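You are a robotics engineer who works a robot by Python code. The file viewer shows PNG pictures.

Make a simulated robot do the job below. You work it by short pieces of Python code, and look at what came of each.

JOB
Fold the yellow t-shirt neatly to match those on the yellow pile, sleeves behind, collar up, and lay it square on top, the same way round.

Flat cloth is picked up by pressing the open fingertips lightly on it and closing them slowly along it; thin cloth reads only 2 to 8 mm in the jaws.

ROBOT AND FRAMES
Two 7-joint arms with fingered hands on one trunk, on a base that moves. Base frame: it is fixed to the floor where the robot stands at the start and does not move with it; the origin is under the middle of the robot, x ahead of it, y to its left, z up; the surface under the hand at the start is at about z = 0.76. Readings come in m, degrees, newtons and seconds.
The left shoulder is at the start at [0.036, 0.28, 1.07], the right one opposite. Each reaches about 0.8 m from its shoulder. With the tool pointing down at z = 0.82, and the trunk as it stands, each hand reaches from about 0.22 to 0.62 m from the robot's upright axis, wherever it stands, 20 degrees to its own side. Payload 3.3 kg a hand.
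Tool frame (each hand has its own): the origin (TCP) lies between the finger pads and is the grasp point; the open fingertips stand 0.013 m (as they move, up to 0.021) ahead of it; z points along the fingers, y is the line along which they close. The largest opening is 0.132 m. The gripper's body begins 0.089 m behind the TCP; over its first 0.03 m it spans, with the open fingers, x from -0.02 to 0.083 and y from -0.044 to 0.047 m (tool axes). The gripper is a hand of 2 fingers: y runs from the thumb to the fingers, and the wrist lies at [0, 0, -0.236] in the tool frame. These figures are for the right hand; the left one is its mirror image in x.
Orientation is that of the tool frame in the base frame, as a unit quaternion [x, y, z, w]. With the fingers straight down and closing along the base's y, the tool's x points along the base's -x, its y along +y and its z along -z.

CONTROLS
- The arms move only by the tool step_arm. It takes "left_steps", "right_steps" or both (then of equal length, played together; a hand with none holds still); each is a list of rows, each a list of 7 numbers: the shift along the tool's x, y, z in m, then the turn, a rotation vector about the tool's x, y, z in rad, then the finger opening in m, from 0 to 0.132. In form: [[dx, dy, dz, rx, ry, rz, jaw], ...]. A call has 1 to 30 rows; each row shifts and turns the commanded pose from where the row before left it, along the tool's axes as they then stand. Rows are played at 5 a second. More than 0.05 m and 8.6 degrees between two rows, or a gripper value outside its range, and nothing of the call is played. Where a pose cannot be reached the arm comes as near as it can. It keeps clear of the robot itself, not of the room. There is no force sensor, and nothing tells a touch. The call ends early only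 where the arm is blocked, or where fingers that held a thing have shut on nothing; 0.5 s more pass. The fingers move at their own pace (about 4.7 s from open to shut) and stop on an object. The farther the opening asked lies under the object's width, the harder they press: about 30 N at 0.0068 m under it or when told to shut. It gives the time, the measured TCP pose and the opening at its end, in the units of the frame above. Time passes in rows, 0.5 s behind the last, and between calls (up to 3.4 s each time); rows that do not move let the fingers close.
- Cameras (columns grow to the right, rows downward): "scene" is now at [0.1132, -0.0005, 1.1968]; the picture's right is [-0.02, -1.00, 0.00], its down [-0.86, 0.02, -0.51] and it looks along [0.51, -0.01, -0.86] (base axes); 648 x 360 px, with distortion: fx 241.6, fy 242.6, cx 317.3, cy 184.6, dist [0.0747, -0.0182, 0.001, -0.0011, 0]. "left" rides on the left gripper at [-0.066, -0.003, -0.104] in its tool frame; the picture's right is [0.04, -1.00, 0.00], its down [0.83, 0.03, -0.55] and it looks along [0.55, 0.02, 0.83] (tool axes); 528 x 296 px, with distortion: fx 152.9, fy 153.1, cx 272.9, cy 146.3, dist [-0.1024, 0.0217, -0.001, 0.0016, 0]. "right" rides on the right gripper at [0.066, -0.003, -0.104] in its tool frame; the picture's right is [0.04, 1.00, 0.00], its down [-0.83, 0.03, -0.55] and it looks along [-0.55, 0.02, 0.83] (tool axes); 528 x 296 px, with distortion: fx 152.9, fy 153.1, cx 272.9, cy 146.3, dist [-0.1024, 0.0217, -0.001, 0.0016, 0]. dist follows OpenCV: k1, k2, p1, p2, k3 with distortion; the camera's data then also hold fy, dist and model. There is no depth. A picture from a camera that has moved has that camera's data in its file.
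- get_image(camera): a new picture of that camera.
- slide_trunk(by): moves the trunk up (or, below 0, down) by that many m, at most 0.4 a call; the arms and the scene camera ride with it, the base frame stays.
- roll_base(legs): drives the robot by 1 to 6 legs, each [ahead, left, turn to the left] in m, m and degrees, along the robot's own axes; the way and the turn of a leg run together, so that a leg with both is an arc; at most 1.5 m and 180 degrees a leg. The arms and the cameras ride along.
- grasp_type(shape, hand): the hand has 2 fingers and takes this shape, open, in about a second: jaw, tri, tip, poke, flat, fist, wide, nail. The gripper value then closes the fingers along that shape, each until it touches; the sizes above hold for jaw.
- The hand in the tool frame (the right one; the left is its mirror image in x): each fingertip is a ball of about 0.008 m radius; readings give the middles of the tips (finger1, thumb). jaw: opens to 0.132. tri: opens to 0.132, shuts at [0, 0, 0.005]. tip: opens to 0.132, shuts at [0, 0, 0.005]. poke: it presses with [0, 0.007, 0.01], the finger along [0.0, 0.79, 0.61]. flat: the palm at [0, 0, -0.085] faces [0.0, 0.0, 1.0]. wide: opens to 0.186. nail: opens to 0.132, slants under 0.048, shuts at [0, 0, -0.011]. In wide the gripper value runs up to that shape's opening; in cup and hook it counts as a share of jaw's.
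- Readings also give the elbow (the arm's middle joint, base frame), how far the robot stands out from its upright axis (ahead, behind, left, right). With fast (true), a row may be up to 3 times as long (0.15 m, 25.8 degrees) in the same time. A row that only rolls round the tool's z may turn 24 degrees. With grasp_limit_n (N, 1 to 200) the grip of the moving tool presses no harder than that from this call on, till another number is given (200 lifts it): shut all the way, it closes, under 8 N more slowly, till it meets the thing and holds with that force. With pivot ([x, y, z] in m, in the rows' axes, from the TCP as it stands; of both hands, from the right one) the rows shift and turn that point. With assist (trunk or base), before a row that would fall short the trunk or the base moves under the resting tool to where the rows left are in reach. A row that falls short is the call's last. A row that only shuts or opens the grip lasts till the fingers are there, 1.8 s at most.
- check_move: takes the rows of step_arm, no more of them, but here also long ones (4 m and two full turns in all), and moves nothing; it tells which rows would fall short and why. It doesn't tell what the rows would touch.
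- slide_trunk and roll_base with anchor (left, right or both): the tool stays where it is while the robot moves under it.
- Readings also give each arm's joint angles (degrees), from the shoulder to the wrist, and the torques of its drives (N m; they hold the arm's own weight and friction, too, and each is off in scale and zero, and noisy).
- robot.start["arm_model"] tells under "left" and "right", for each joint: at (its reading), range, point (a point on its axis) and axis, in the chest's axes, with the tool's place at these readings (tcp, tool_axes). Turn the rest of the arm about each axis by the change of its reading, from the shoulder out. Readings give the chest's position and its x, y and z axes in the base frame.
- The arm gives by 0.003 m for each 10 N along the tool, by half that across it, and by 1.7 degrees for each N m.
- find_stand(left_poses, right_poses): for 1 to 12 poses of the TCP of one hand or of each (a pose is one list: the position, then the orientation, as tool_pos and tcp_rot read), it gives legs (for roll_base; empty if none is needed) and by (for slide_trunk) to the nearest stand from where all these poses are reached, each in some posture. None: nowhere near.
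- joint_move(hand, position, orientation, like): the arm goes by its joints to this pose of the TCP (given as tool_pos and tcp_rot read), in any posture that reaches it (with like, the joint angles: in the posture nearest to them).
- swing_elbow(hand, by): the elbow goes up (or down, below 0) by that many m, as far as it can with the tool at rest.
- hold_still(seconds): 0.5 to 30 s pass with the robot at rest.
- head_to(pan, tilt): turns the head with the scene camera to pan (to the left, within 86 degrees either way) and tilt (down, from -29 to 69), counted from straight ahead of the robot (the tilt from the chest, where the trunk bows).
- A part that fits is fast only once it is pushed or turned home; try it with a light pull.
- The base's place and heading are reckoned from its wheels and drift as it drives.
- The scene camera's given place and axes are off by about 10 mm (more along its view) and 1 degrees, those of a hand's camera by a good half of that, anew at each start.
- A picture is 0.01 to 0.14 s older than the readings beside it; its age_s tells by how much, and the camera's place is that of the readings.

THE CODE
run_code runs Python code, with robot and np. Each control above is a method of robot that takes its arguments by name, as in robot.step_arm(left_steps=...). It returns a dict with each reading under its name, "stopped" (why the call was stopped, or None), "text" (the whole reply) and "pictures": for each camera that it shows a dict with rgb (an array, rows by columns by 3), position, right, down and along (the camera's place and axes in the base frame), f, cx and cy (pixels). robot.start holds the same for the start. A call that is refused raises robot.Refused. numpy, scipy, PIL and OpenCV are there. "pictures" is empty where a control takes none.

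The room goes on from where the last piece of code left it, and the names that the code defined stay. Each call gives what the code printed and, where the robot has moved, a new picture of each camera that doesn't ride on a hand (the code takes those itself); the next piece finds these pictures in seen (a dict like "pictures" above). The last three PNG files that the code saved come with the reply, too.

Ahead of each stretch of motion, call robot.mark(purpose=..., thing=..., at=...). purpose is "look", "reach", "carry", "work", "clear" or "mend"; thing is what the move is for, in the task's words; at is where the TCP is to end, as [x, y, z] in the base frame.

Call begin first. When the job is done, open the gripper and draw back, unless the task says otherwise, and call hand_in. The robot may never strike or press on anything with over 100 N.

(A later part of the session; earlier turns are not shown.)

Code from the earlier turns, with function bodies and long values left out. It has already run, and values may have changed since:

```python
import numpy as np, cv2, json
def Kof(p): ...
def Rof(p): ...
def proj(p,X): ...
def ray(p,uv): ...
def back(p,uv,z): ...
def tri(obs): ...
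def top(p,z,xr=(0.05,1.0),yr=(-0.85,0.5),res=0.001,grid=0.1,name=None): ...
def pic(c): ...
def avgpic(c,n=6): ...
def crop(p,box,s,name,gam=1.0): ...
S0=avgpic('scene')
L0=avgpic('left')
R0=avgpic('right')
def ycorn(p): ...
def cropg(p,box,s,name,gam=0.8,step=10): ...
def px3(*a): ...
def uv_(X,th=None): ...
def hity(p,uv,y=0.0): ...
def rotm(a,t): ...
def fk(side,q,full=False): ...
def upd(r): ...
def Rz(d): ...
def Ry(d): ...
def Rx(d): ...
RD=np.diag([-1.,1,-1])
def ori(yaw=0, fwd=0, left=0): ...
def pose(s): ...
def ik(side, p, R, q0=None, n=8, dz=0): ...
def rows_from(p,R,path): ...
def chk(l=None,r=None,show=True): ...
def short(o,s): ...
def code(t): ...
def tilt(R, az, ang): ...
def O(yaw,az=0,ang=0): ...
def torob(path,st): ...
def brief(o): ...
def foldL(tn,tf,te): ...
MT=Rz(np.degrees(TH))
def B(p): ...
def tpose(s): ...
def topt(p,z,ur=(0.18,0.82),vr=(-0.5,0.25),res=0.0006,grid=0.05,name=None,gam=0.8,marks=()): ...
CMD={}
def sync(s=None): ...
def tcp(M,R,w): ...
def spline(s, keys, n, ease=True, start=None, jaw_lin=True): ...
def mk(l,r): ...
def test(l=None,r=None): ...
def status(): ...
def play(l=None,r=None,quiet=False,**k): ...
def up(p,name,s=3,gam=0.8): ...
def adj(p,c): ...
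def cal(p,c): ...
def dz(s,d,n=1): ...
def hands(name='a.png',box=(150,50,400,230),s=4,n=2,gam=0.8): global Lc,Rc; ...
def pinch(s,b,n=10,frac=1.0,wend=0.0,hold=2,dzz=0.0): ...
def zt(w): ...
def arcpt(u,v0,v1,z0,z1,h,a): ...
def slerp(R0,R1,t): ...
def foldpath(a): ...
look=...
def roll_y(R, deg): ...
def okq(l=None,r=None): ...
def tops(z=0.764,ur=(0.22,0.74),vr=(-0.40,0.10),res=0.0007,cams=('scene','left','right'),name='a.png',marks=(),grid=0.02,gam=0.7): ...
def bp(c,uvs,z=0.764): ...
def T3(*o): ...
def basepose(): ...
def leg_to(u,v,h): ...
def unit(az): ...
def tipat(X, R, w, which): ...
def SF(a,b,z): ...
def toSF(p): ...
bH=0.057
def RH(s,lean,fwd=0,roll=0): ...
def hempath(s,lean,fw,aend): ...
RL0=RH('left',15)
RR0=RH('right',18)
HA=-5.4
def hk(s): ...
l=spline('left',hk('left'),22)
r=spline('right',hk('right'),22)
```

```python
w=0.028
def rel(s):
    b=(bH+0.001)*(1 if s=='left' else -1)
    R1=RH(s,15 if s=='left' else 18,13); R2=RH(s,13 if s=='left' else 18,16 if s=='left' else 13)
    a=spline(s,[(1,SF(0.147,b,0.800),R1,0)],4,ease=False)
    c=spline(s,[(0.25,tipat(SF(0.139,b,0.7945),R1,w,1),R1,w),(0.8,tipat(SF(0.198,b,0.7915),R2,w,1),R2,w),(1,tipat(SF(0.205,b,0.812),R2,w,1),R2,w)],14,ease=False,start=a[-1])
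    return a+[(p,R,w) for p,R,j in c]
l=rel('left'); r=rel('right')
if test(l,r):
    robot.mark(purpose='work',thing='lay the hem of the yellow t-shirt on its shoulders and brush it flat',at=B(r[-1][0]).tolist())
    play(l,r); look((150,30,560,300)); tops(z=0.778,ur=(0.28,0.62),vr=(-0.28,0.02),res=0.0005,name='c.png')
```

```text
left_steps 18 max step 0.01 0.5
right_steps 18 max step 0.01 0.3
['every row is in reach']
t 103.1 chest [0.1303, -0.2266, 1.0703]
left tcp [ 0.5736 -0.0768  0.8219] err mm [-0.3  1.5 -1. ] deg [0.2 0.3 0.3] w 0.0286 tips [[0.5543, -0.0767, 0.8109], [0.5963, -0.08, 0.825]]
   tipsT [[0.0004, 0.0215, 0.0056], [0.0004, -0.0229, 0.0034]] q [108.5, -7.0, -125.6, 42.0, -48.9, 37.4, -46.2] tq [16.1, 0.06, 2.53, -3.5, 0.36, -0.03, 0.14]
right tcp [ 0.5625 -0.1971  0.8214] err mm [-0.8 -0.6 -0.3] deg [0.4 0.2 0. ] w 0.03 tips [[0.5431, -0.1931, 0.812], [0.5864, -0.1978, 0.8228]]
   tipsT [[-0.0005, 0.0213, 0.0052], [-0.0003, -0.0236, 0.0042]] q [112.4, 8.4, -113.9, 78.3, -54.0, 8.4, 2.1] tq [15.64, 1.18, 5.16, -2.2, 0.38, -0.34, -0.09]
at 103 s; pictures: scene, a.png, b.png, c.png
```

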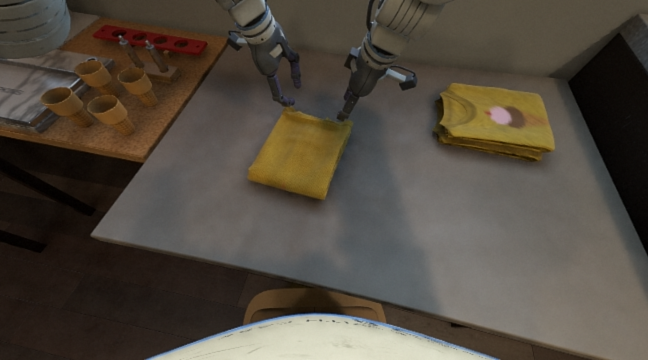

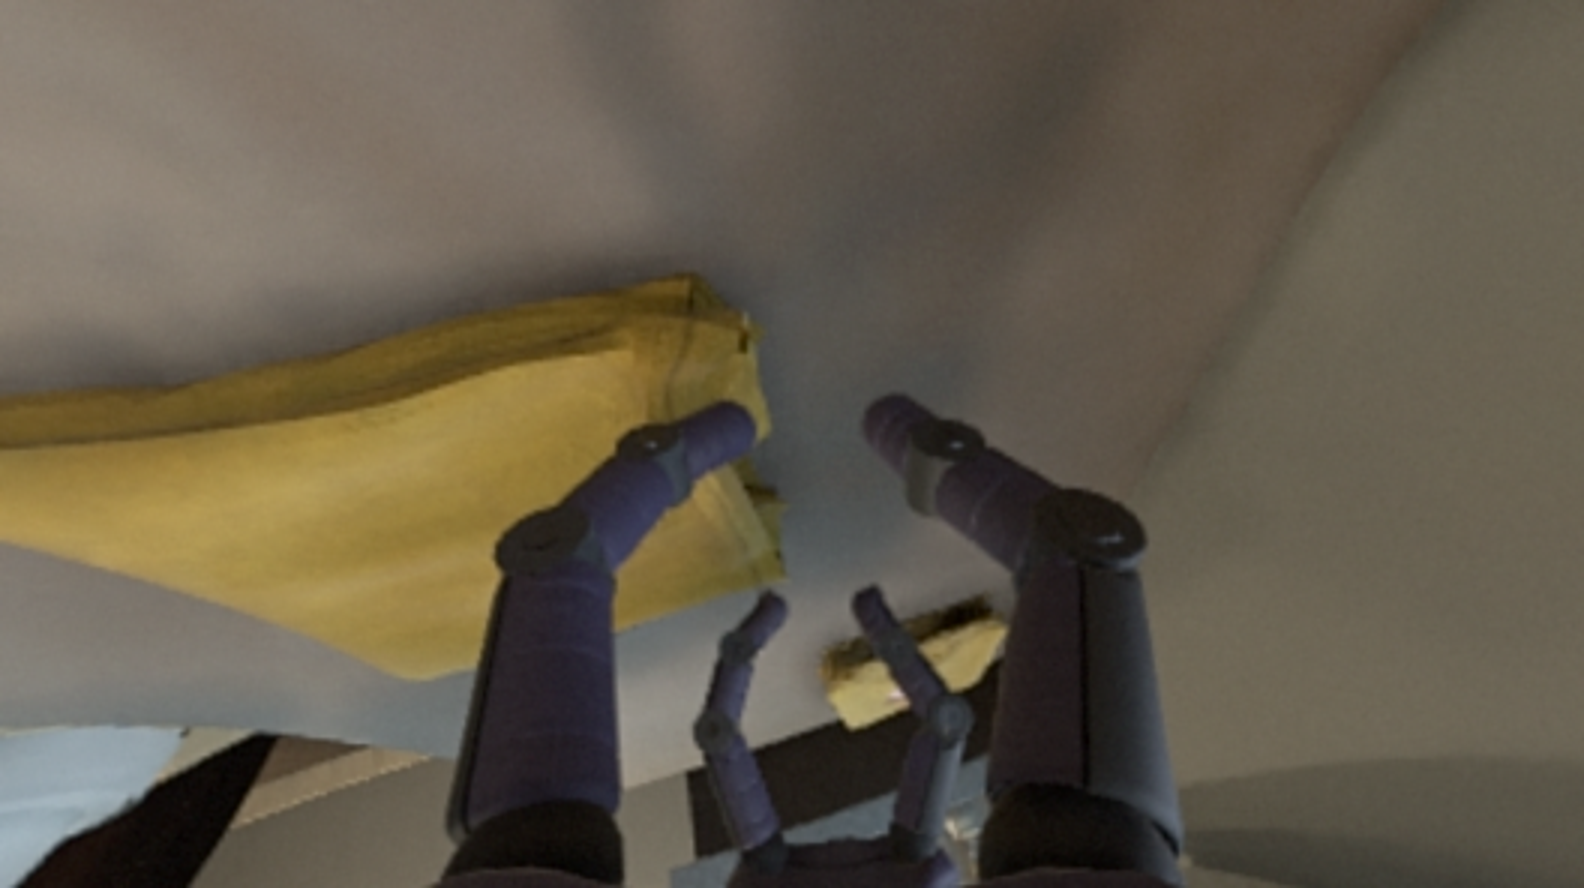

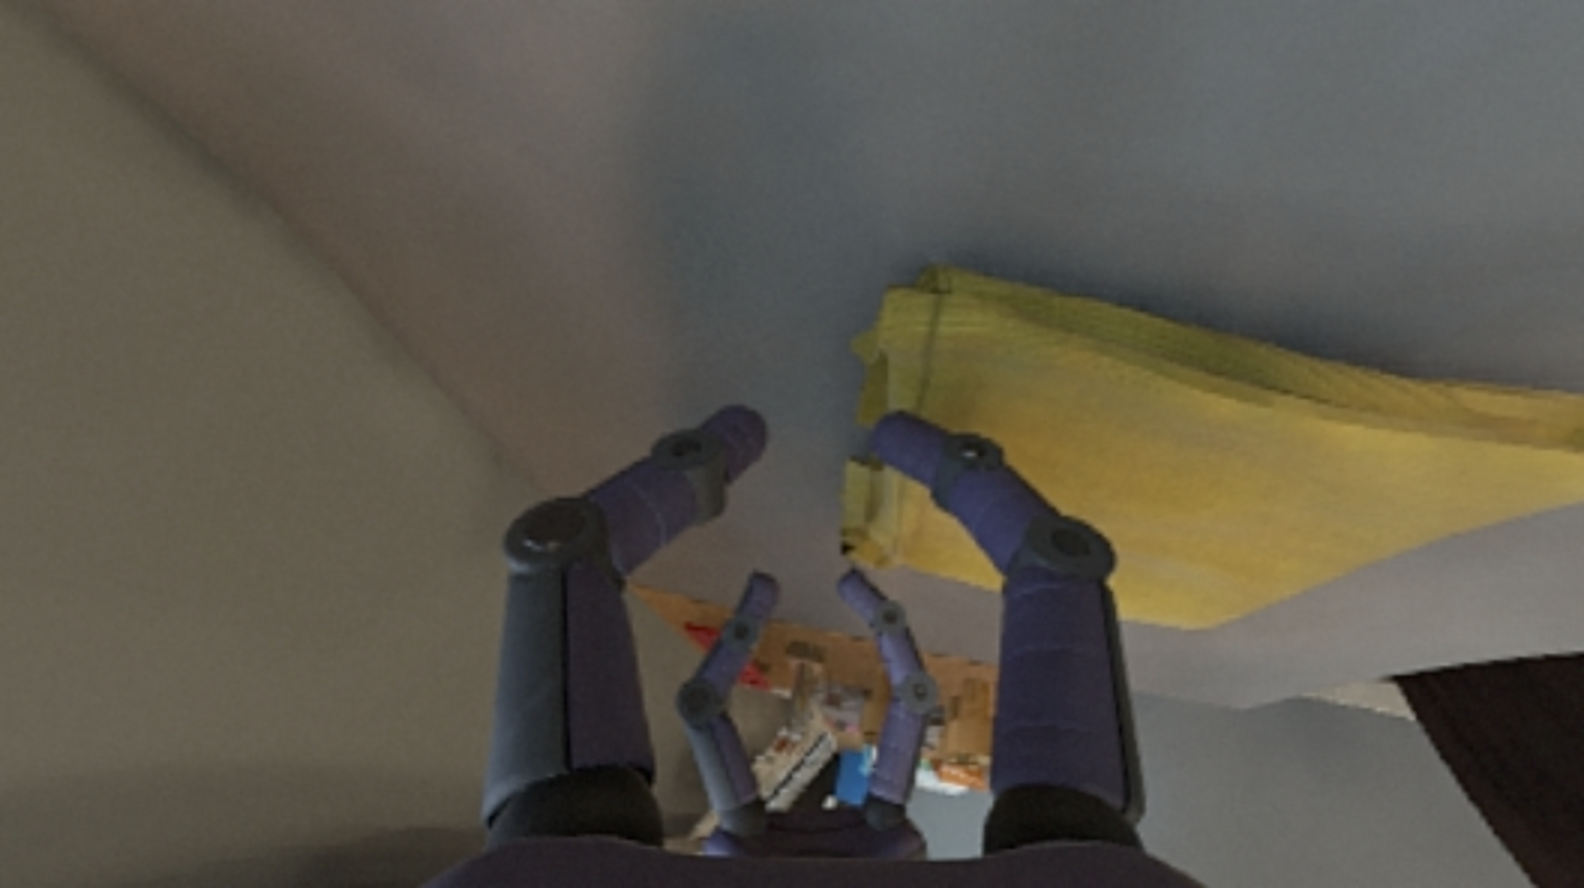

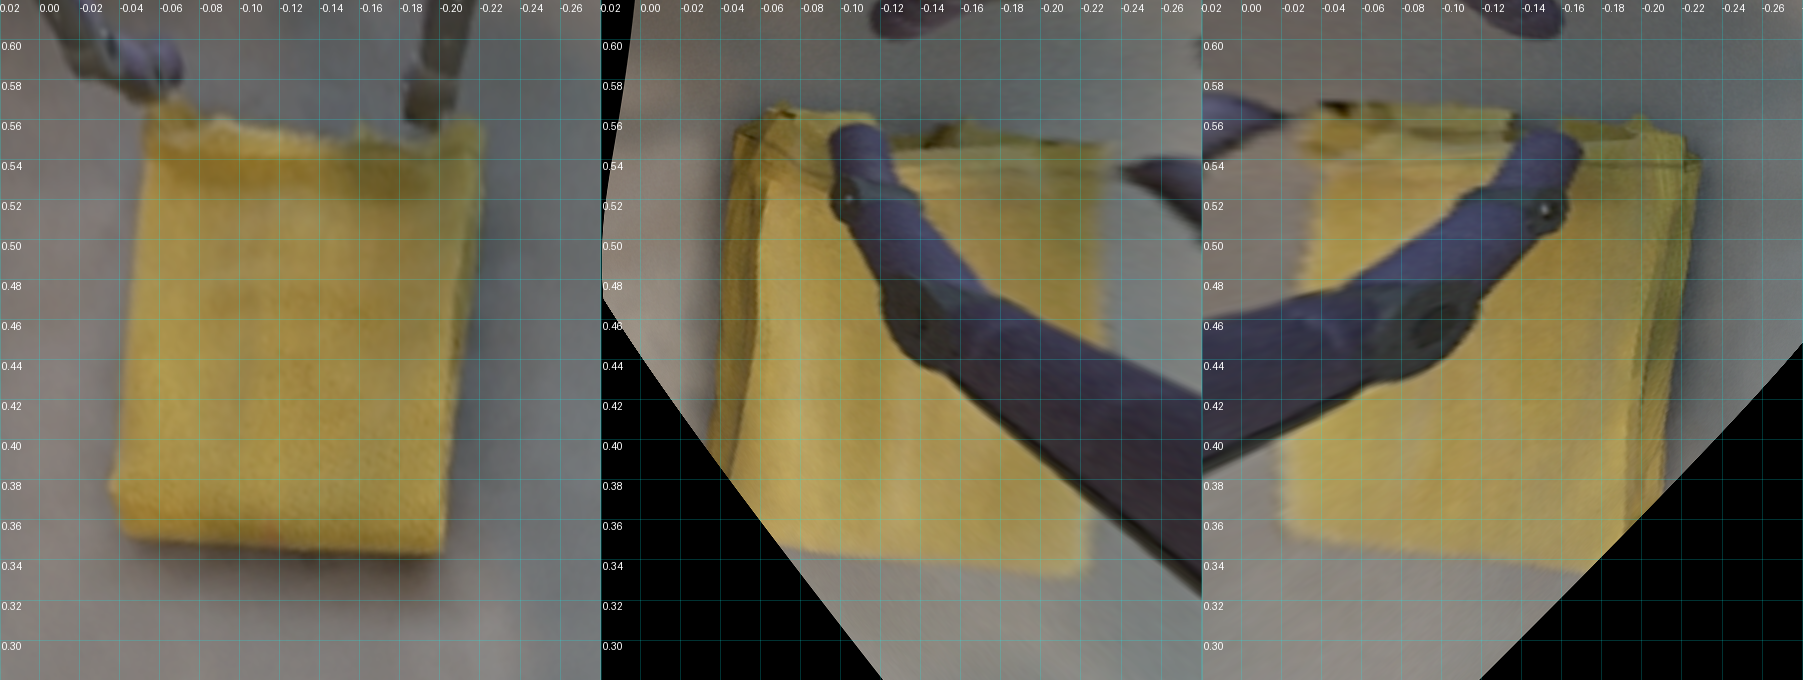

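```python
Sc=avgpic('scene',8); cropg(Sc,(420,70,570,175),10,'a.png',0.7); cropg(Sc,(235,95,365,210),10,'b.png',0.7)
def Rpick(s,lean,roll=0): return roll_y(O(90+HA,HA+90,lean),roll)
def Rpile(s,fw,side,yaw=0): return Rz(yaw)@tilt(O(0,0,fw),90,side)   # side>0: pointing to the left
cur=basepose()
def emu(st,fl,fr,sl,sr,pl=18,pr=35):
    out={}
    for s,lean,fw,sd,u,sg in(('left',pl,fl,sl,0.69,1),('right',pr,fr,sr,0.576,-1)):
        b=sg*bH; R0=Rpick(s,lean)
        pre=[(SF(0.12,b,0.84),slerp(CMD[s][1],R0,0.5),.04),(SF(0.015,b,0.81),R0,.04),(SF(0.02,b,0.78),R0,.04),(SF(0.02,b,0.90),R0,0),(SF(0.03,b,1.01),R0,0)]
        post=[((u,-0.42,1.02),Rpile(s,fw,sd[0]),0),((u,-0.44,0.985),Rpile(s,fw,sd[0]),0),((u,-0.53,0.92),Rpile(s,fw,(sd[0]+sd[1])/2),0),((u,-0.595,0.83),Rpile(s,fw,sd[1]),0),((u,-0.655,0.826),Rpile(s,fw,sd[2]),0.03),((u-0.02,-0.65,0.88),Rpile(s,fw,sd[2]),0.03)]
        post=torob(post,st); M=Rz(cur[2]); post=[(M@p+[cur[0],cur[1],0],M@R,j) for p,R,j in post]
        c0=SF(0.03,0,1.01); c1=M@torob([((0.633,-0.42,1.02),RD,0)],st)[0][0]+[cur[0],cur[1],0]
        tot=-90-HA-st[2]+cur[2]
        mid=[((1-t)*c0+t*c1+Rz(HA+tot*t)@np.array([0,b,0]),slerp(R0,post[0][1],t),0) for t in(0.33,0.66)]
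        out[s]=pre+mid+post
    return {k:v[:60] for k,v in brief(robot.check_move(**mk(out['left'],out['right']))).items()}
for st in [(0.03,-0.42,-10),(0.04,-0.46,-10),(0.04,-0.50,-10),(0.04,-0.42,-18),(0.04,-0.46,-18),(0.04,-0.50,-18),(0.04,-0.45,-25)]:
    print(st,emu(st,32,35,(-5,-15,-20),(12,5,0)))
```

```text
(0.03, -0.42, -10) {'left': 'row 6, 7, 8, 9, 10, 11, 12, 13 (row 6: the arm would meet th', 'right': 'row 8, 9 (row 8: the arm would meet the other arm; short by '}
(0.04, -0.46, -10) {'left': "row 10, 11, 12, 13 (row 10: the arm would meet the robot's b", 'right': "row 8, 9, 10 (row 8: the arm would meet the robot's body; sh"}
(0.04, -0.5, -10) {'left': "row 11, 12, 13 (row 11: the arm would meet the robot's body;", 'right': "row 8, 9, 10 (row 8: the arm would meet the robot's body; sh"}
(0.04, -0.42, -18) {'left': "row 11, 12, 13 (row 11: the arm would meet the robot's body;", 'right': "row 8, 9, 10 (row 8: the arm would meet the robot's body; sh"}
(0.04, -0.46, -18) {'left': 'row 12 (row 12: joint 7 at its end (1 is at the shoulder); s', 'right': "row 8, 9, 10 (row 8: the arm would meet the robot's body; sh"}
(0.04, -0.5, -18) {'left': 'ok', 'right': "row 7, 8, 9, 10, 11 (row 7: the arm would meet the robot's b"}
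(0.04, -0.45, -25) {'left': 'ok', 'right': "row 7, 8, 9, 10, 11 (row 7: the arm would meet the robot's b"}
at 103 s; pictures: scene, a.png, b.png
```

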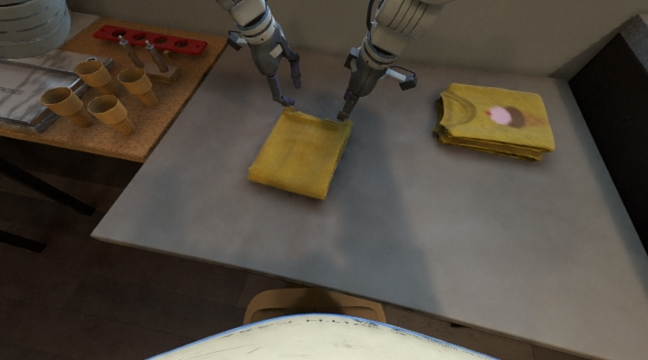

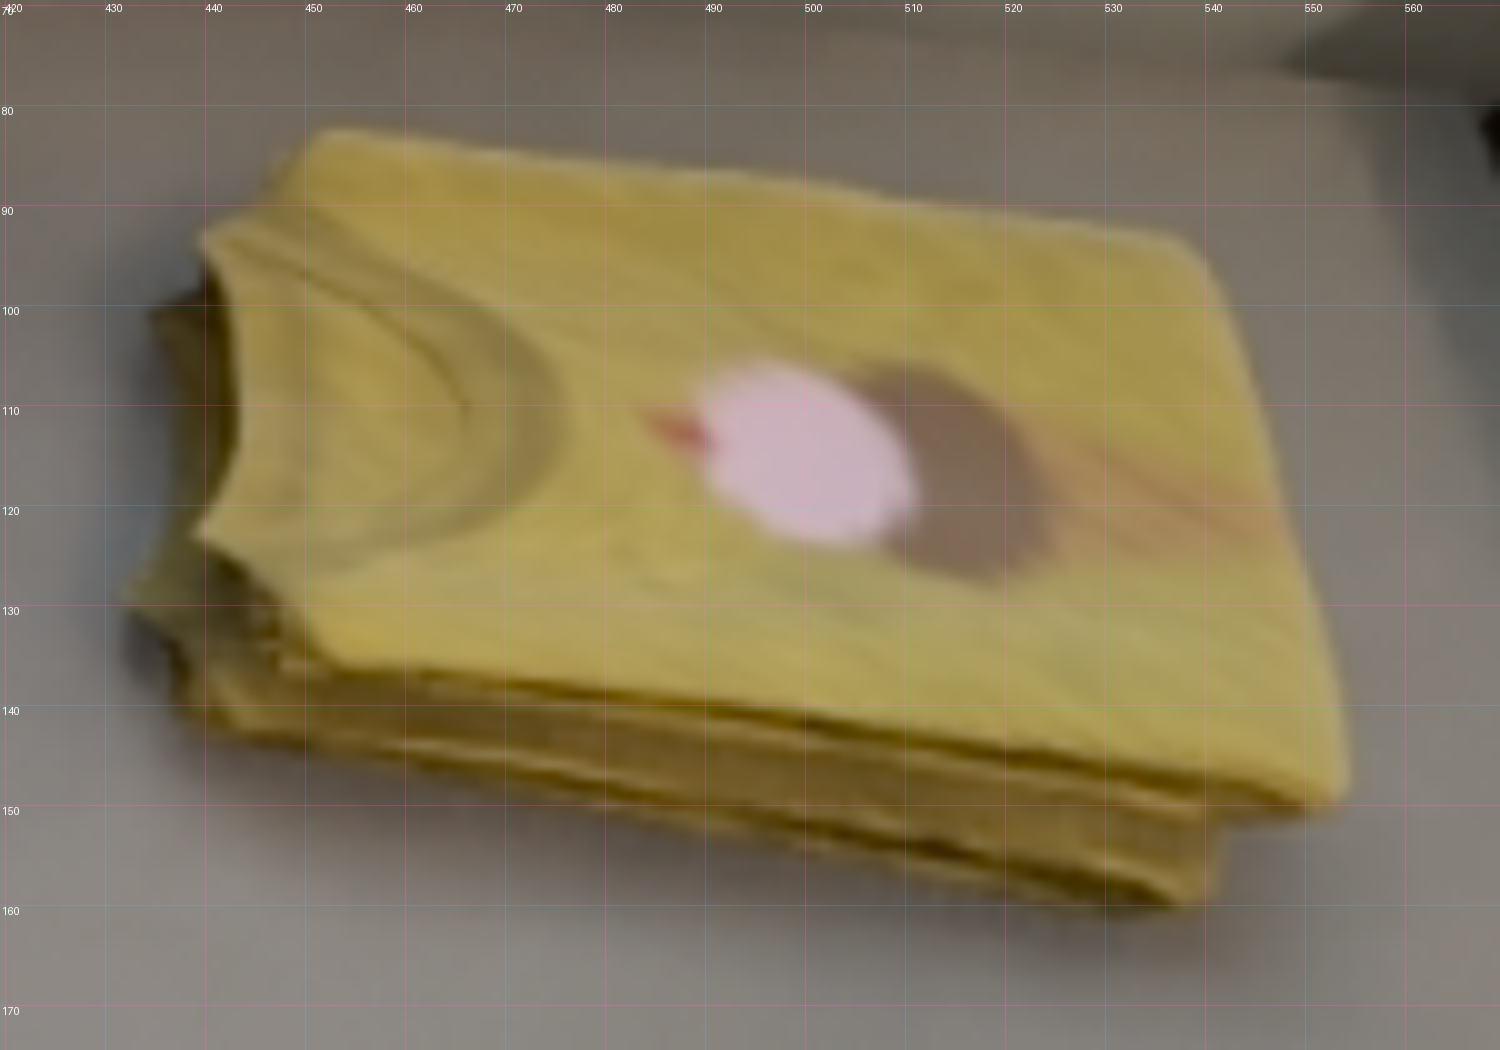

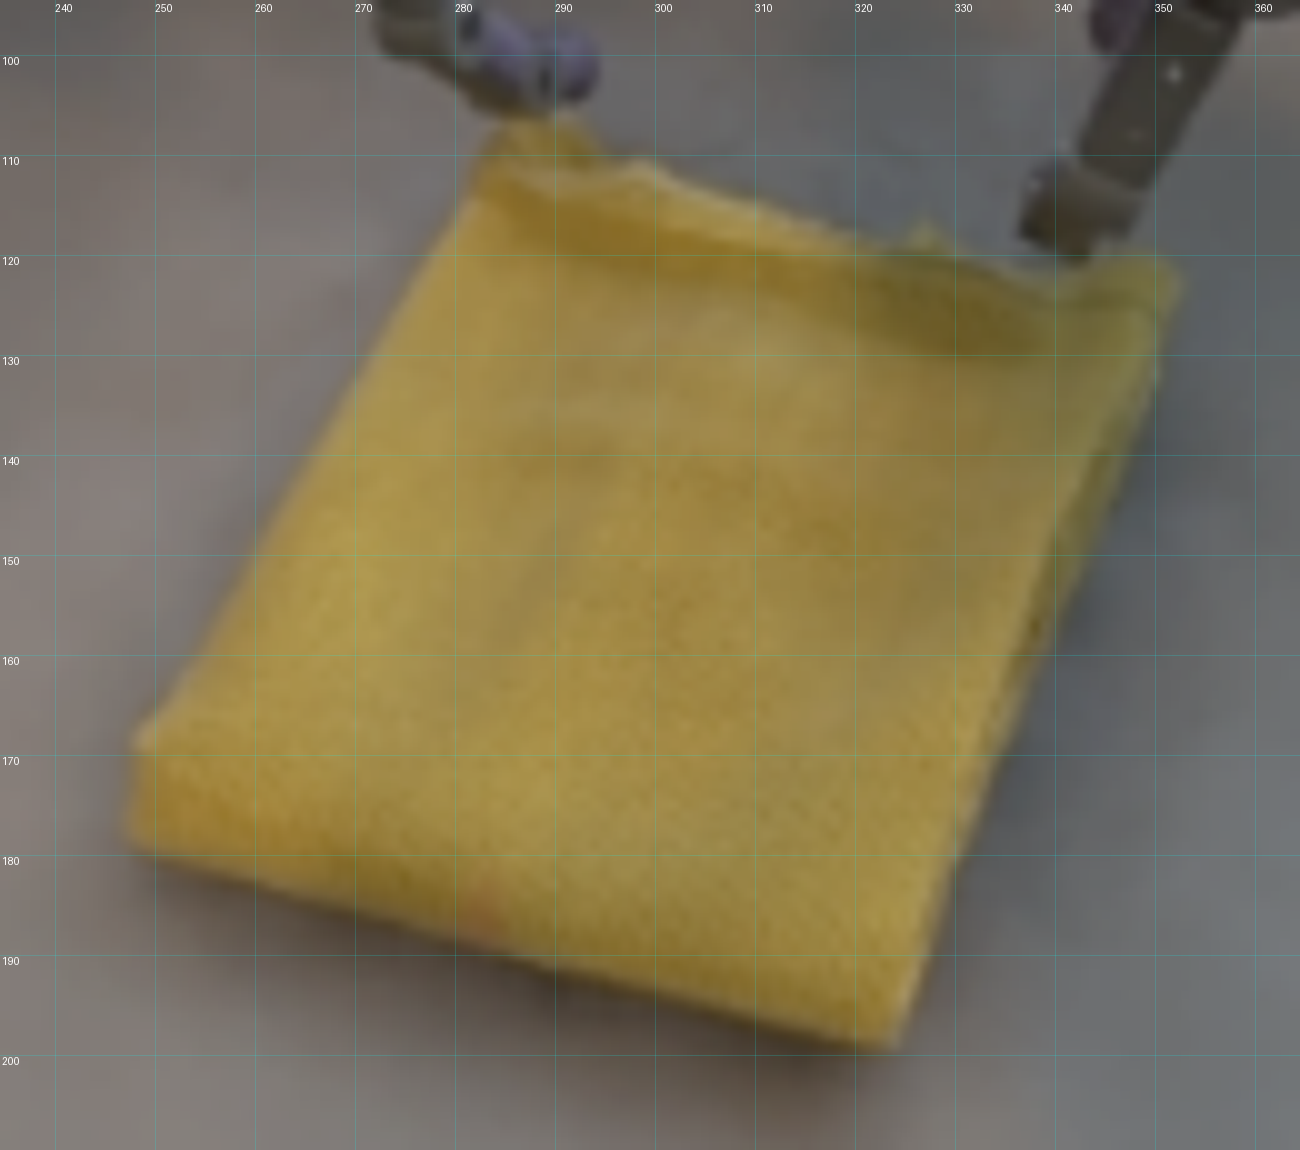

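```python
Sk=cal(Sc,'scene'); Sp=cal(S0,'scene')
# pile in the present odometry frame
for z in (0.788,0.793,0.798):
    print(z,bp('scene',[(451,82.5),(539,93.5),(554.5,149),(453,136.5),(439.5,93),(439,123),(500.3,114.7)],z)[:,:2].tolist())
print('bottom',bp('scene',[(440,143),(539,160.5),(434,101),(432,130)],0.766)[:,:2].tolist())
print('packet',bp('scene',[(247,179),(323.5,199.5)],0.772),bp('scene',[(248,168)],0.787))
# base outline: orange edge seen from the scene camera and from the hand cameras at the start
Rp=cal(R0,'right');Lp0=cal(L0,'left')
for z in (0.15,0.25,0.35,0.45,0.55):
    print(z,'scene',back(Sp,[px3(945,865),px3(735,965),px3(1158,965)],z).round(3)[:,:2].tolist(),'right',back(Rp,[px3(735,50),px3(733,5)],z).round(3)[:,:2].tolist(),'left',back(Lp0,[(282,150),(282,162)],z).round(3)[:,:2].tolist())
cropg(S0,(400,100,648,260),6,'a.png',0.5); cropg(R0,(0,0,300,160),5,'b.png',0.5)
for z in (0,0.1): print('dark corner',z,(back(Sp,[px3(1318,697),px3(1400,632),px3(1300,668)],z)@MT).round(3))
```

```text
0.788 [[0.7342, -0.438], [0.7345, -0.6331], [0.5633, -0.6304], [0.5533, -0.4382], [0.6888, -0.4108], [0.5872, -0.4098], [0.6427, -0.5403]]
0.793 [[0.7268, -0.4355], [0.7271, -0.6282], [0.558, -0.6255], [0.5481, -0.4357], [0.6819, -0.4087], [0.5816, -0.4076], [0.6364, -0.5365]]
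0.798 [[0.7193, -0.433], [0.7196, -0.6232], [0.5526, -0.6206], [0.5429, -0.4332], [0.675, -0.4065], [0.576, -0.4055], [0.6301, -0.5327]]
bottom [[0.5501, -0.4212], [0.5469, -0.6155], [0.686, -0.4073], [0.5859, -0.4038]]
packet [[ 0.3551 -0.0389  0.772 ]
 [ 0.3464 -0.1999  0.772 ]] [[ 0.3719 -0.0382  0.787 ]]
0.15 scene [[0.256, -0.0], [0.151, 0.258], [0.142, -0.261]] right [[0.166, -0.258], [0.099, -0.259]] left [[-0.294, 0.157], [-0.419, 0.158]]
0.25 scene [[0.242, -0.0], [0.148, 0.233], [0.139, -0.236]] right [[0.182, -0.242], [0.121, -0.243]] left [[-0.223, 0.163], [-0.335, 0.163]]
0.35 scene [[0.228, -0.0], [0.144, 0.208], [0.136, -0.211]] right [[0.197, -0.226], [0.143, -0.227]] left [[-0.152, 0.168], [-0.252, 0.168]]
0.45 scene [[0.214, -0.0], [0.14, 0.183], [0.133, -0.186]] right [[0.213, -0.21], [0.165, -0.211]] left [[-0.081, 0.174], [-0.168, 0.174]]
0.55 scene [[0.2, -0.0], [0.136, 0.159], [0.13, -0.161]] right [[0.229, -0.194], [0.187, -0.195]] left [[-0.01, 0.179], [-0.085, 0.179]]
dark corner 0 [[ 0.286 -0.777  0.   ]
 [ 0.338 -0.982  0.   ]
 [ 0.34  -0.78   0.   ]]
dark corner 0.1 [[ 0.27  -0.715  0.1  ]
 [ 0.318 -0.903  0.1  ]
 [ 0.32  -0.718  0.1  ]]
at 103 s; pictures: a.png, b.png
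```

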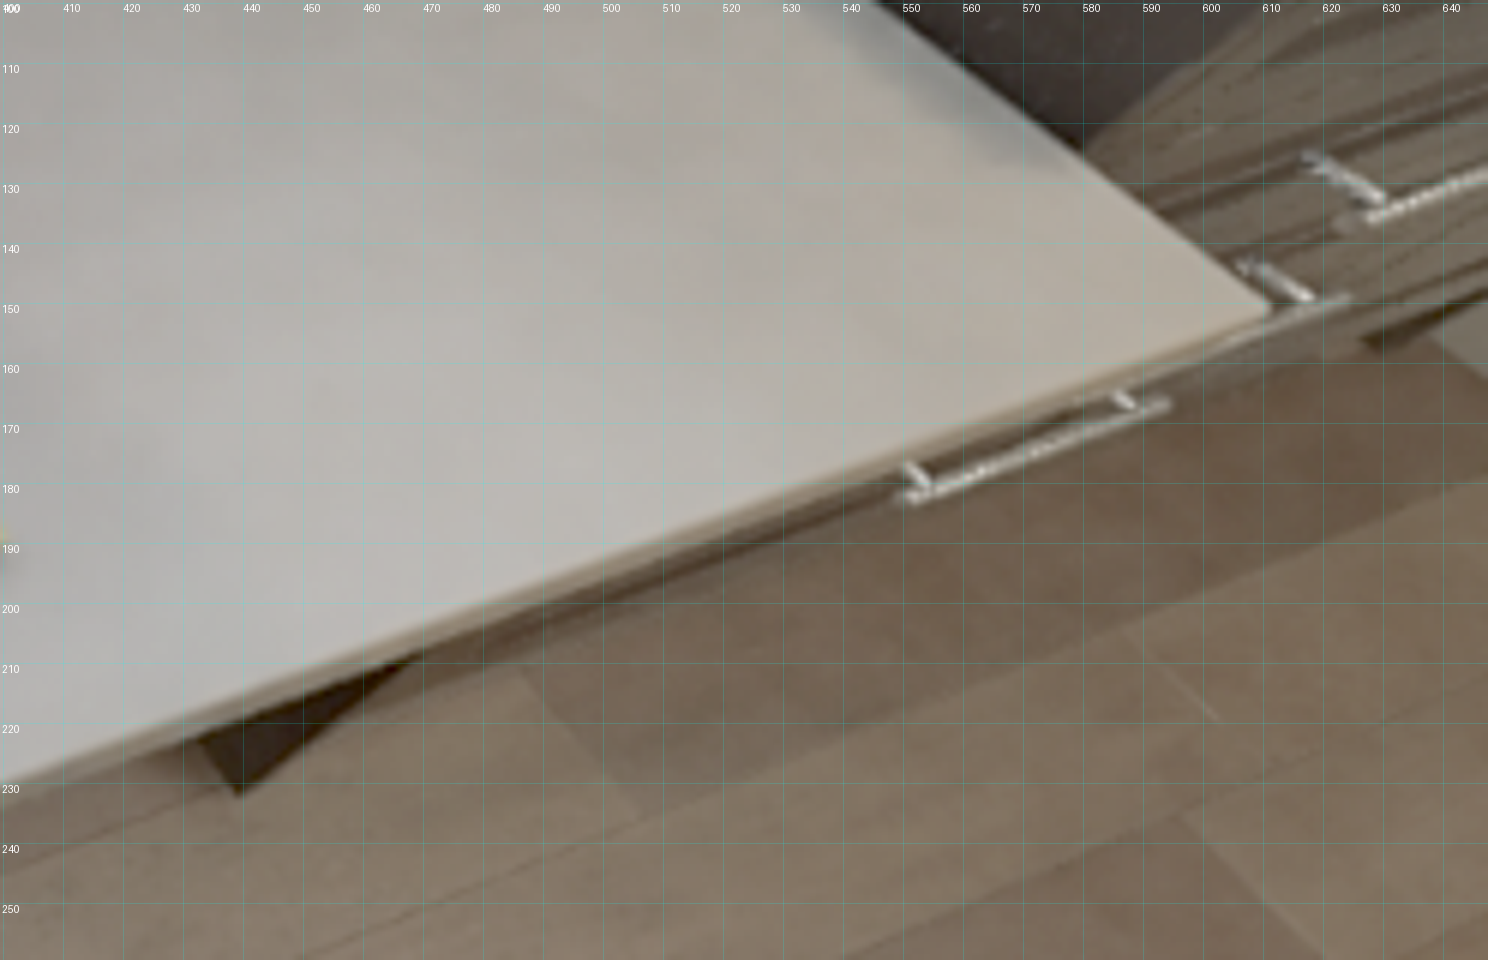

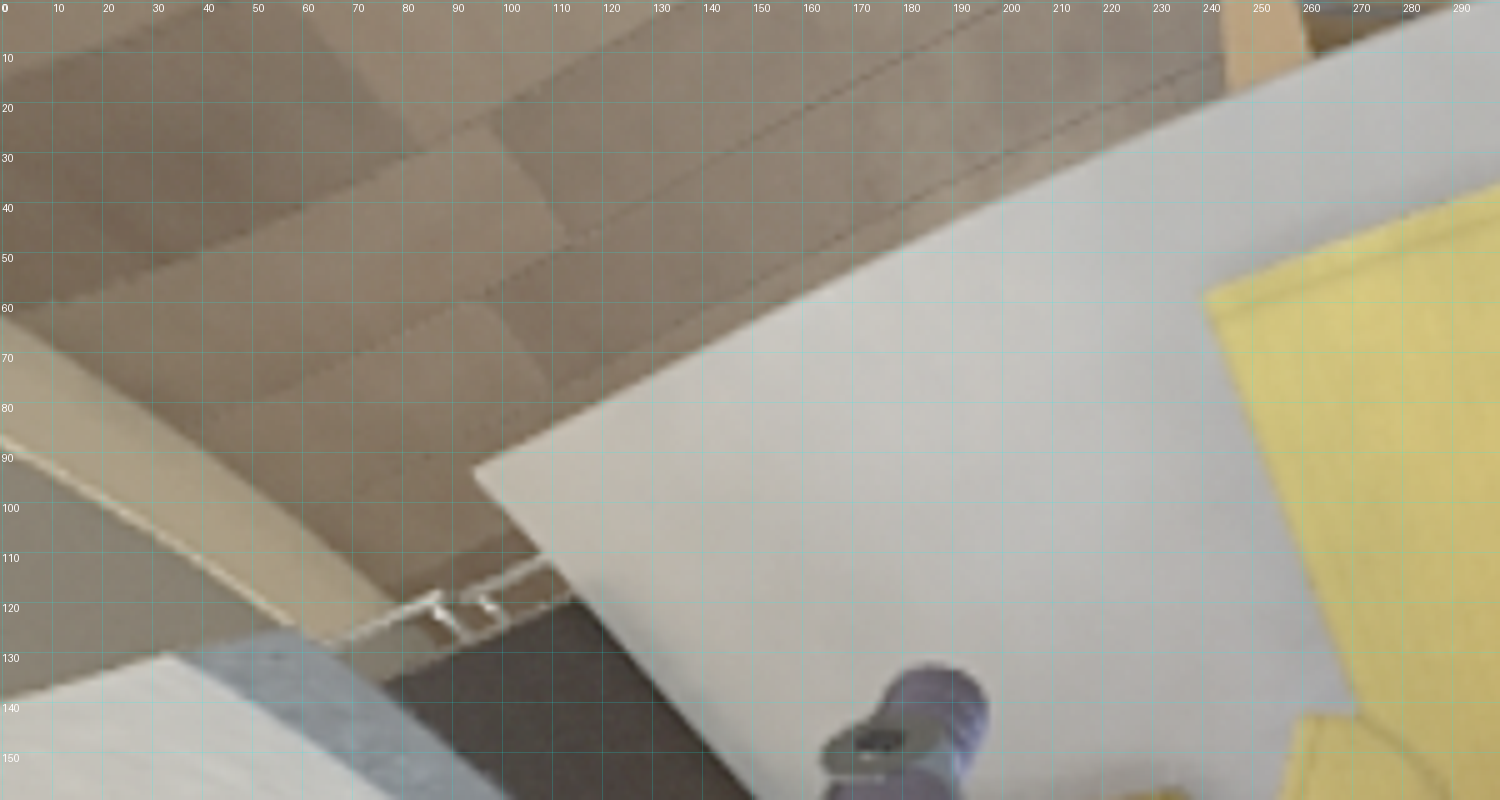

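```python
def hitv(p,uv,v):
    d=MT.T@ray(p,uv)[0]; o=MT.T@p['position']; return (o+d*(v-o[1])/d[1]).round(3)
print('counter',hitv(Sp,px3(1540,0),-0.75),hitv(Sp,px3(1944,205),-0.75),hitv(Rp,(33,131),-0.75),hitv(Rp,px3(465,690),-0.75))
X,res=tri([(Sp,px3(1915,35)),(Rp,px3(235,570))]); print('cup foot',(MT.T@X).round(3),res)
print((back(Rp,[px3(400,700),px3(200,750),px3(210,670)],0.93)@MT).round(2))
def emu2(A,Bs,vm,fl,fr,sl,sr,pl=18,pr=35,vend=-0.645):
    out={}
    M=Rz(cur[2])
    def back2(W,st): return [(M@p+[cur[0],cur[1],0],M@R,j) for p,R,j in torob(W,st)]
    zm=0.93-(-0.53-vm)*1.0
    for s,lean,fw,sd,u,sg in(('left',pl,fl,sl,0.695,1),('right',pr,fr,sr,0.581,-1)):
        b=sg*bH; R0=Rpick(s,lean)
        pre=[(SF(0.12,b,0.84),slerp(CMD[s][1],R0,0.5),.04),(SF(0.015,b,0.81),R0,.04),(SF(0.02,b,0.78),R0,.04),(SF(0.02,b,0.90),R0,0),(SF(0.03,b,1.01),R0,0)]
        mid_=[((u,vm,zm),Rpile(s,fw,sd[1]),0)]
        post=back2([((u,-0.41,1.015),Rpile(s,fw,sd[0]),0),((u,-0.44,0.985),Rpile(s,fw,sd[0]),0)]+mid_,A)+back2(mid_+[((u,-0.595,0.83),Rpile(s,fw,sd[2]),0),((u,vend,0.826),Rpile(s,fw,sd[3]),0.03),((u-0.02,vend+0.005,0.88),Rpile(s,fw,sd[3]),0.03)],Bs)
        c0=SF(0.03,0,1.01); c1=back2([((0.638,-0.41,1.015),RD,0)],A)[0][0]
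        tot=-90-HA-A[2]+cur[2]
        mid=[((1-t)*c0+t*c1+Rz(HA+tot*t)@np.array([0,b,0]),slerp(R0,post[0][1],t),0) for t in(0.33,0.66)]
        out[s]=pre+mid+post
    return {k:v[:75] for k,v in brief(robot.check_move(**mk(out['left'],out['right']))).items()}
for A,Bs,vm in [((0.04,-0.36,-12),(0.04,-0.48,-12),-0.52),((0.04,-0.33,-16),(0.04,-0.46,-16),-0.52),((0.04,-0.38,-8),(0.04,-0.50,-8),-0.52),((0.04,-0.30,-20),(0.04,-0.43,-20),-0.52)]:
    for fl,fr in[(32,35),(38,38)]:
        print(A,Bs,fl,fr,emu2(A,Bs,vm,fl,fr,(-8,-12,-15,-18),(18,18,10,5)))
```

```text
counter [ 0.601 -0.75   0.884] [ 0.284 -0.75   0.9  ] [ 0.245 -0.75   0.922] [ 0.637 -0.75   0.944]
cup foot [ 0.421 -0.9    0.91 ] [np.float64(0.0022422130348096255), np.float64(0.002242213034809657)]
[[ 0.66 -0.9   0.93]
 [ 0.7  -1.36  0.93]
 [ 0.54 -1.09  0.93]]
(0.04, -0.36, -12) (0.04, -0.48, -12) 32 35 {'left': "row 6, 7, 8, 9, 10, 11, 12, 13, 14 (row 6: the arm would meet the robot's b", 'right': 'row 8, 9 (row 8: the arm would meet the other arm; short by 0.009 m and 3.0'}
(0.04, -0.36, -12) (0.04, -0.48, -12) 38 38 {'left': "row 6, 7, 8, 9, 10, 11, 12, 13, 14 (row 6: the arm would meet the robot's b", 'right': 'row 8, 9 (row 8: the arm would meet the other arm; short by 0.009 m and 3.0'}
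(0.04, -0.33, -16) (0.04, -0.46, -16) 32 35 {'left': "row 6, 7, 8, 9, 10, 11, 12, 13, 14 (row 6: the arm would meet the robot's b", 'right': 'ok'}
(0.04, -0.33, -16) (0.04, -0.46, -16) 38 38 {'left': "row 6, 7, 8, 9, 10, 11, 13 (row 6: the arm would meet the robot's body; sho", 'right': 'ok'}
(0.04, -0.38, -8) (0.04, -0.5, -8) 32 35 {'left': "row 6, 7, 8, 9, 10, 11, 12, 13, 14 (row 6: the arm would meet the robot's b", 'right': 'row 9 (row 9: the arm would meet the other arm; short by 0.033 m and 0.0 de'}
(0.04, -0.38, -8) (0.04, -0.5, -8) 38 38 {'left': "row 6, 7, 8, 9, 10, 11, 12, 13, 14 (row 6: the arm would meet the robot's b", 'right': 'row 8, 9 (row 8: the arm would meet the other arm; short by 0.003 m and 1.0'}
(0.04, -0.3, -20) (0.04, -0.43, -20) 32 35 {'left': "row 6, 7, 8, 9, 10, 11, 12, 13, 14 (row 6: the arm would meet the robot's b", 'right': 'ok'}
(0.04, -0.3, -20) (0.04, -0.43, -20) 38 38 {'left': "row 6, 7, 8, 9, 10, 11, 13 (row 6: the arm would meet the robot's body; sho", 'right': 'ok'}
at 103 s; pictures: scene
```

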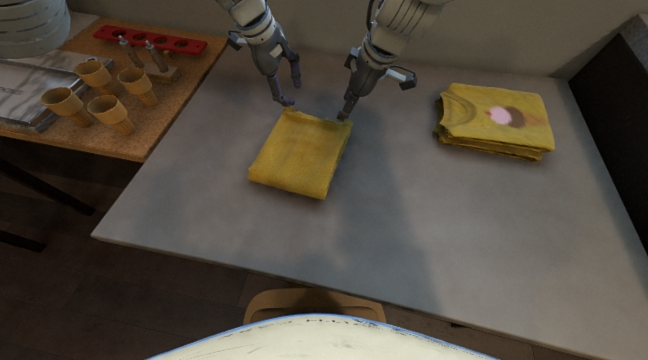

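```python
def emu2(A,Bs,vm,fl,fr,sl,sr,pl=18,pr=35,vend=-0.645,off=0.05,zh=1.01,full=False):
    out={}
    M=Rz(cur[2])
    def back2(W,st): return [(M@p+[cur[0],cur[1],0],M@R,j) for p,R,j in torob(W,st)]
    zm=0.93-(-0.53-vm)*1.0
    for s,lean,fw,sd,u,sg in(('left',pl,fl,sl,0.695,1),('right',pr,fr,sr,0.581,-1)):
        b=sg*bH; R0=Rpick(s,lean)
        pre=[(SF(0.12,b,0.84),slerp(CMD[s][1],R0,0.5),.04),(SF(0.015,b,0.81),R0,.04),(SF(0.02,b,0.78),R0,.04),(SF(0.02,b,0.90),R0,0),(SF(0.05,b+off/2,zh),R0,0)]
        mid_=[((u,vm,zm),Rpile(s,fw,sd[1]),0)]
        post=back2([((u,-0.41,zh),Rpile(s,fw,sd[0]),0),((u,-0.44,0.985),Rpile(s,fw,sd[0]),0)]+mid_,A)+back2(mid_+[((u,-0.595,0.83),Rpile(s,fw,sd[2]),0),((u,vend,0.826),Rpile(s,fw,sd[3]),0.03),((u-0.02,vend+0.02,0.88),Rpile(s,fw,sd[3]),0.03)],Bs)
        c0=SF(0.05,off/2,zh); c1=back2([((0.638,-0.41,zh),RD,0)],A)[0][0]
        tot=-90-HA-A[2]+cur[2]
        mid=[((1-t)*c0+t*c1+M@np.array([0,off*np.sin(np.pi*t)*0.7,0])+Rz(HA+tot*t)@np.array([0,b,0]),slerp(R0,post[0][1],t),0) for t in(0.25,0.5,0.75)]
        out[s]=pre+mid+post
    return {k:v[:(400 if full else 75)] for k,v in brief(robot.check_move(**mk(out['left'],out['right']))).items()}
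for A,Bs,vm in [((0.04,-0.35,-16),(0.04,-0.48,-16),-0.52),((0.04,-0.32,-20),(0.04,-0.45,-20),-0.52),((0.04,-0.28,-25),(0.04,-0.41,-25),-0.52)]:
    for pl in (5,12):
        for fl,fr,sl,sr in[(33,35,(-12,-15,-15,-18),(18,18,10,5)),(38,35,(-15,-18,-18,-20),(25,25,15,10))]:
            print(A,Bs,pl,fl,fr,emu2(A,Bs,vm,fl,fr,sl,sr,pl=pl))
```

```text
(0.04, -0.35, -16) (0.04, -0.48, -16) 5 33 35 {'left': "row 11, 12 (row 11: the arm would meet the robot's body; short by 0.092 m a", 'right': 'ok'}
(0.04, -0.35, -16) (0.04, -0.48, -16) 5 38 35 {'left': "row 11 (row 11: the arm would meet the robot's body; short by 0.046 m and 1", 'right': 'ok'}
(0.04, -0.35, -16) (0.04, -0.48, -16) 12 33 35 {'left': "row 11, 12 (row 11: the arm would meet the robot's body; short by 0.092 m a", 'right': 'ok'}
(0.04, -0.35, -16) (0.04, -0.48, -16) 12 38 35 {'left': "row 11 (row 11: the arm would meet the robot's body; short by 0.046 m and 1", 'right': 'ok'}
(0.04, -0.32, -20) (0.04, -0.45, -20) 5 33 35 {'left': "row 11, 12 (row 11: the arm would meet the robot's body; short by 0.092 m a", 'right': 'ok'}
(0.04, -0.32, -20) (0.04, -0.45, -20) 5 38 35 {'left': "row 11 (row 11: the arm would meet the robot's body; short by 0.047 m and 2", 'right': 'ok'}
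(0.04, -0.32, -20) (0.04, -0.45, -20) 12 33 35 {'left': "row 11, 12 (row 11: the arm would meet the robot's body; short by 0.092 m a", 'right': 'ok'}
(0.04, -0.32, -20) (0.04, -0.45, -20) 12 38 35 {'left': "row 11 (row 11: the arm would meet the robot's body; short by 0.047 m and 2", 'right': 'ok'}
(0.04, -0.28, -25) (0.04, -0.41, -25) 5 33 35 {'left': "row 10, 11, 12, 14 (row 10: the arm would meet the robot's body; short by 0", 'right': 'ok'}
(0.04, -0.28, -25) (0.04, -0.41, -25) 5 38 35 {'left': "row 11 (row 11: the arm would meet the robot's body; short by 0.056 m and 1", 'right': 'ok'}
(0.04, -0.28, -25) (0.04, -0.41, -25) 12 33 35 {'left': "row 10, 11, 12, 14 (row 10: the arm would meet the robot's body; short by 0", 'right': 'ok'}
(0.04, -0.28, -25) (0.04, -0.41, -25) 12 38 35 {'left': "row 11 (row 11: the arm would meet the robot's body; short by 0.056 m and 1", 'right': 'ok'}
at 103 s; pictures: scene
```

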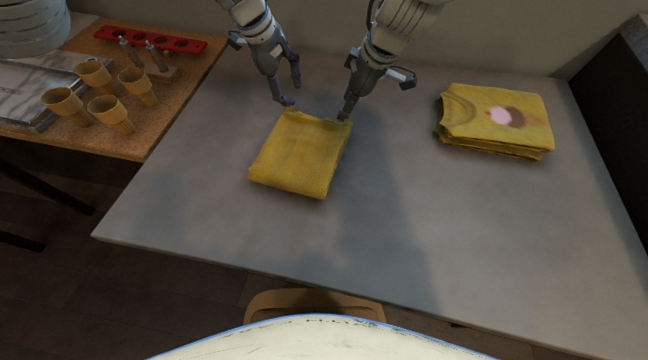

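```python
status()
```

```text
left tcp [ 0.5736 -0.0768  0.8219] err mm [-0.3  1.5 -1. ] deg [0.2 0.3 0.3] w 0.0286 tips [[0.5543, -0.0767, 0.8109], [0.5963, -0.08, 0.825]]
   tipsT [[0.0004, 0.0215, 0.0056], [0.0004, -0.0229, 0.0034]] q [108.5, -7.0, -125.6, 42.0, -48.9, 37.4, -46.2] tq [16.1, 0.06, 2.53, -3.5, 0.36, -0.03, 0.14]
right tcp [ 0.5625 -0.1971  0.8214] err mm [-0.8 -0.6 -0.3] deg [0.4 0.2 0. ] w 0.03 tips [[0.5431, -0.1931, 0.812], [0.5864, -0.1978, 0.8228]]
   tipsT [[-0.0005, 0.0213, 0.0052], [-0.0003, -0.0236, 0.0042]] q [112.4, 8.4, -113.9, 78.3, -54.0, 8.4, 2.1] tq [15.64, 1.18, 5.16, -2.2, 0.38, -0.34, -0.09]
at 103 s; pictures: none, as the robot has not moved
```

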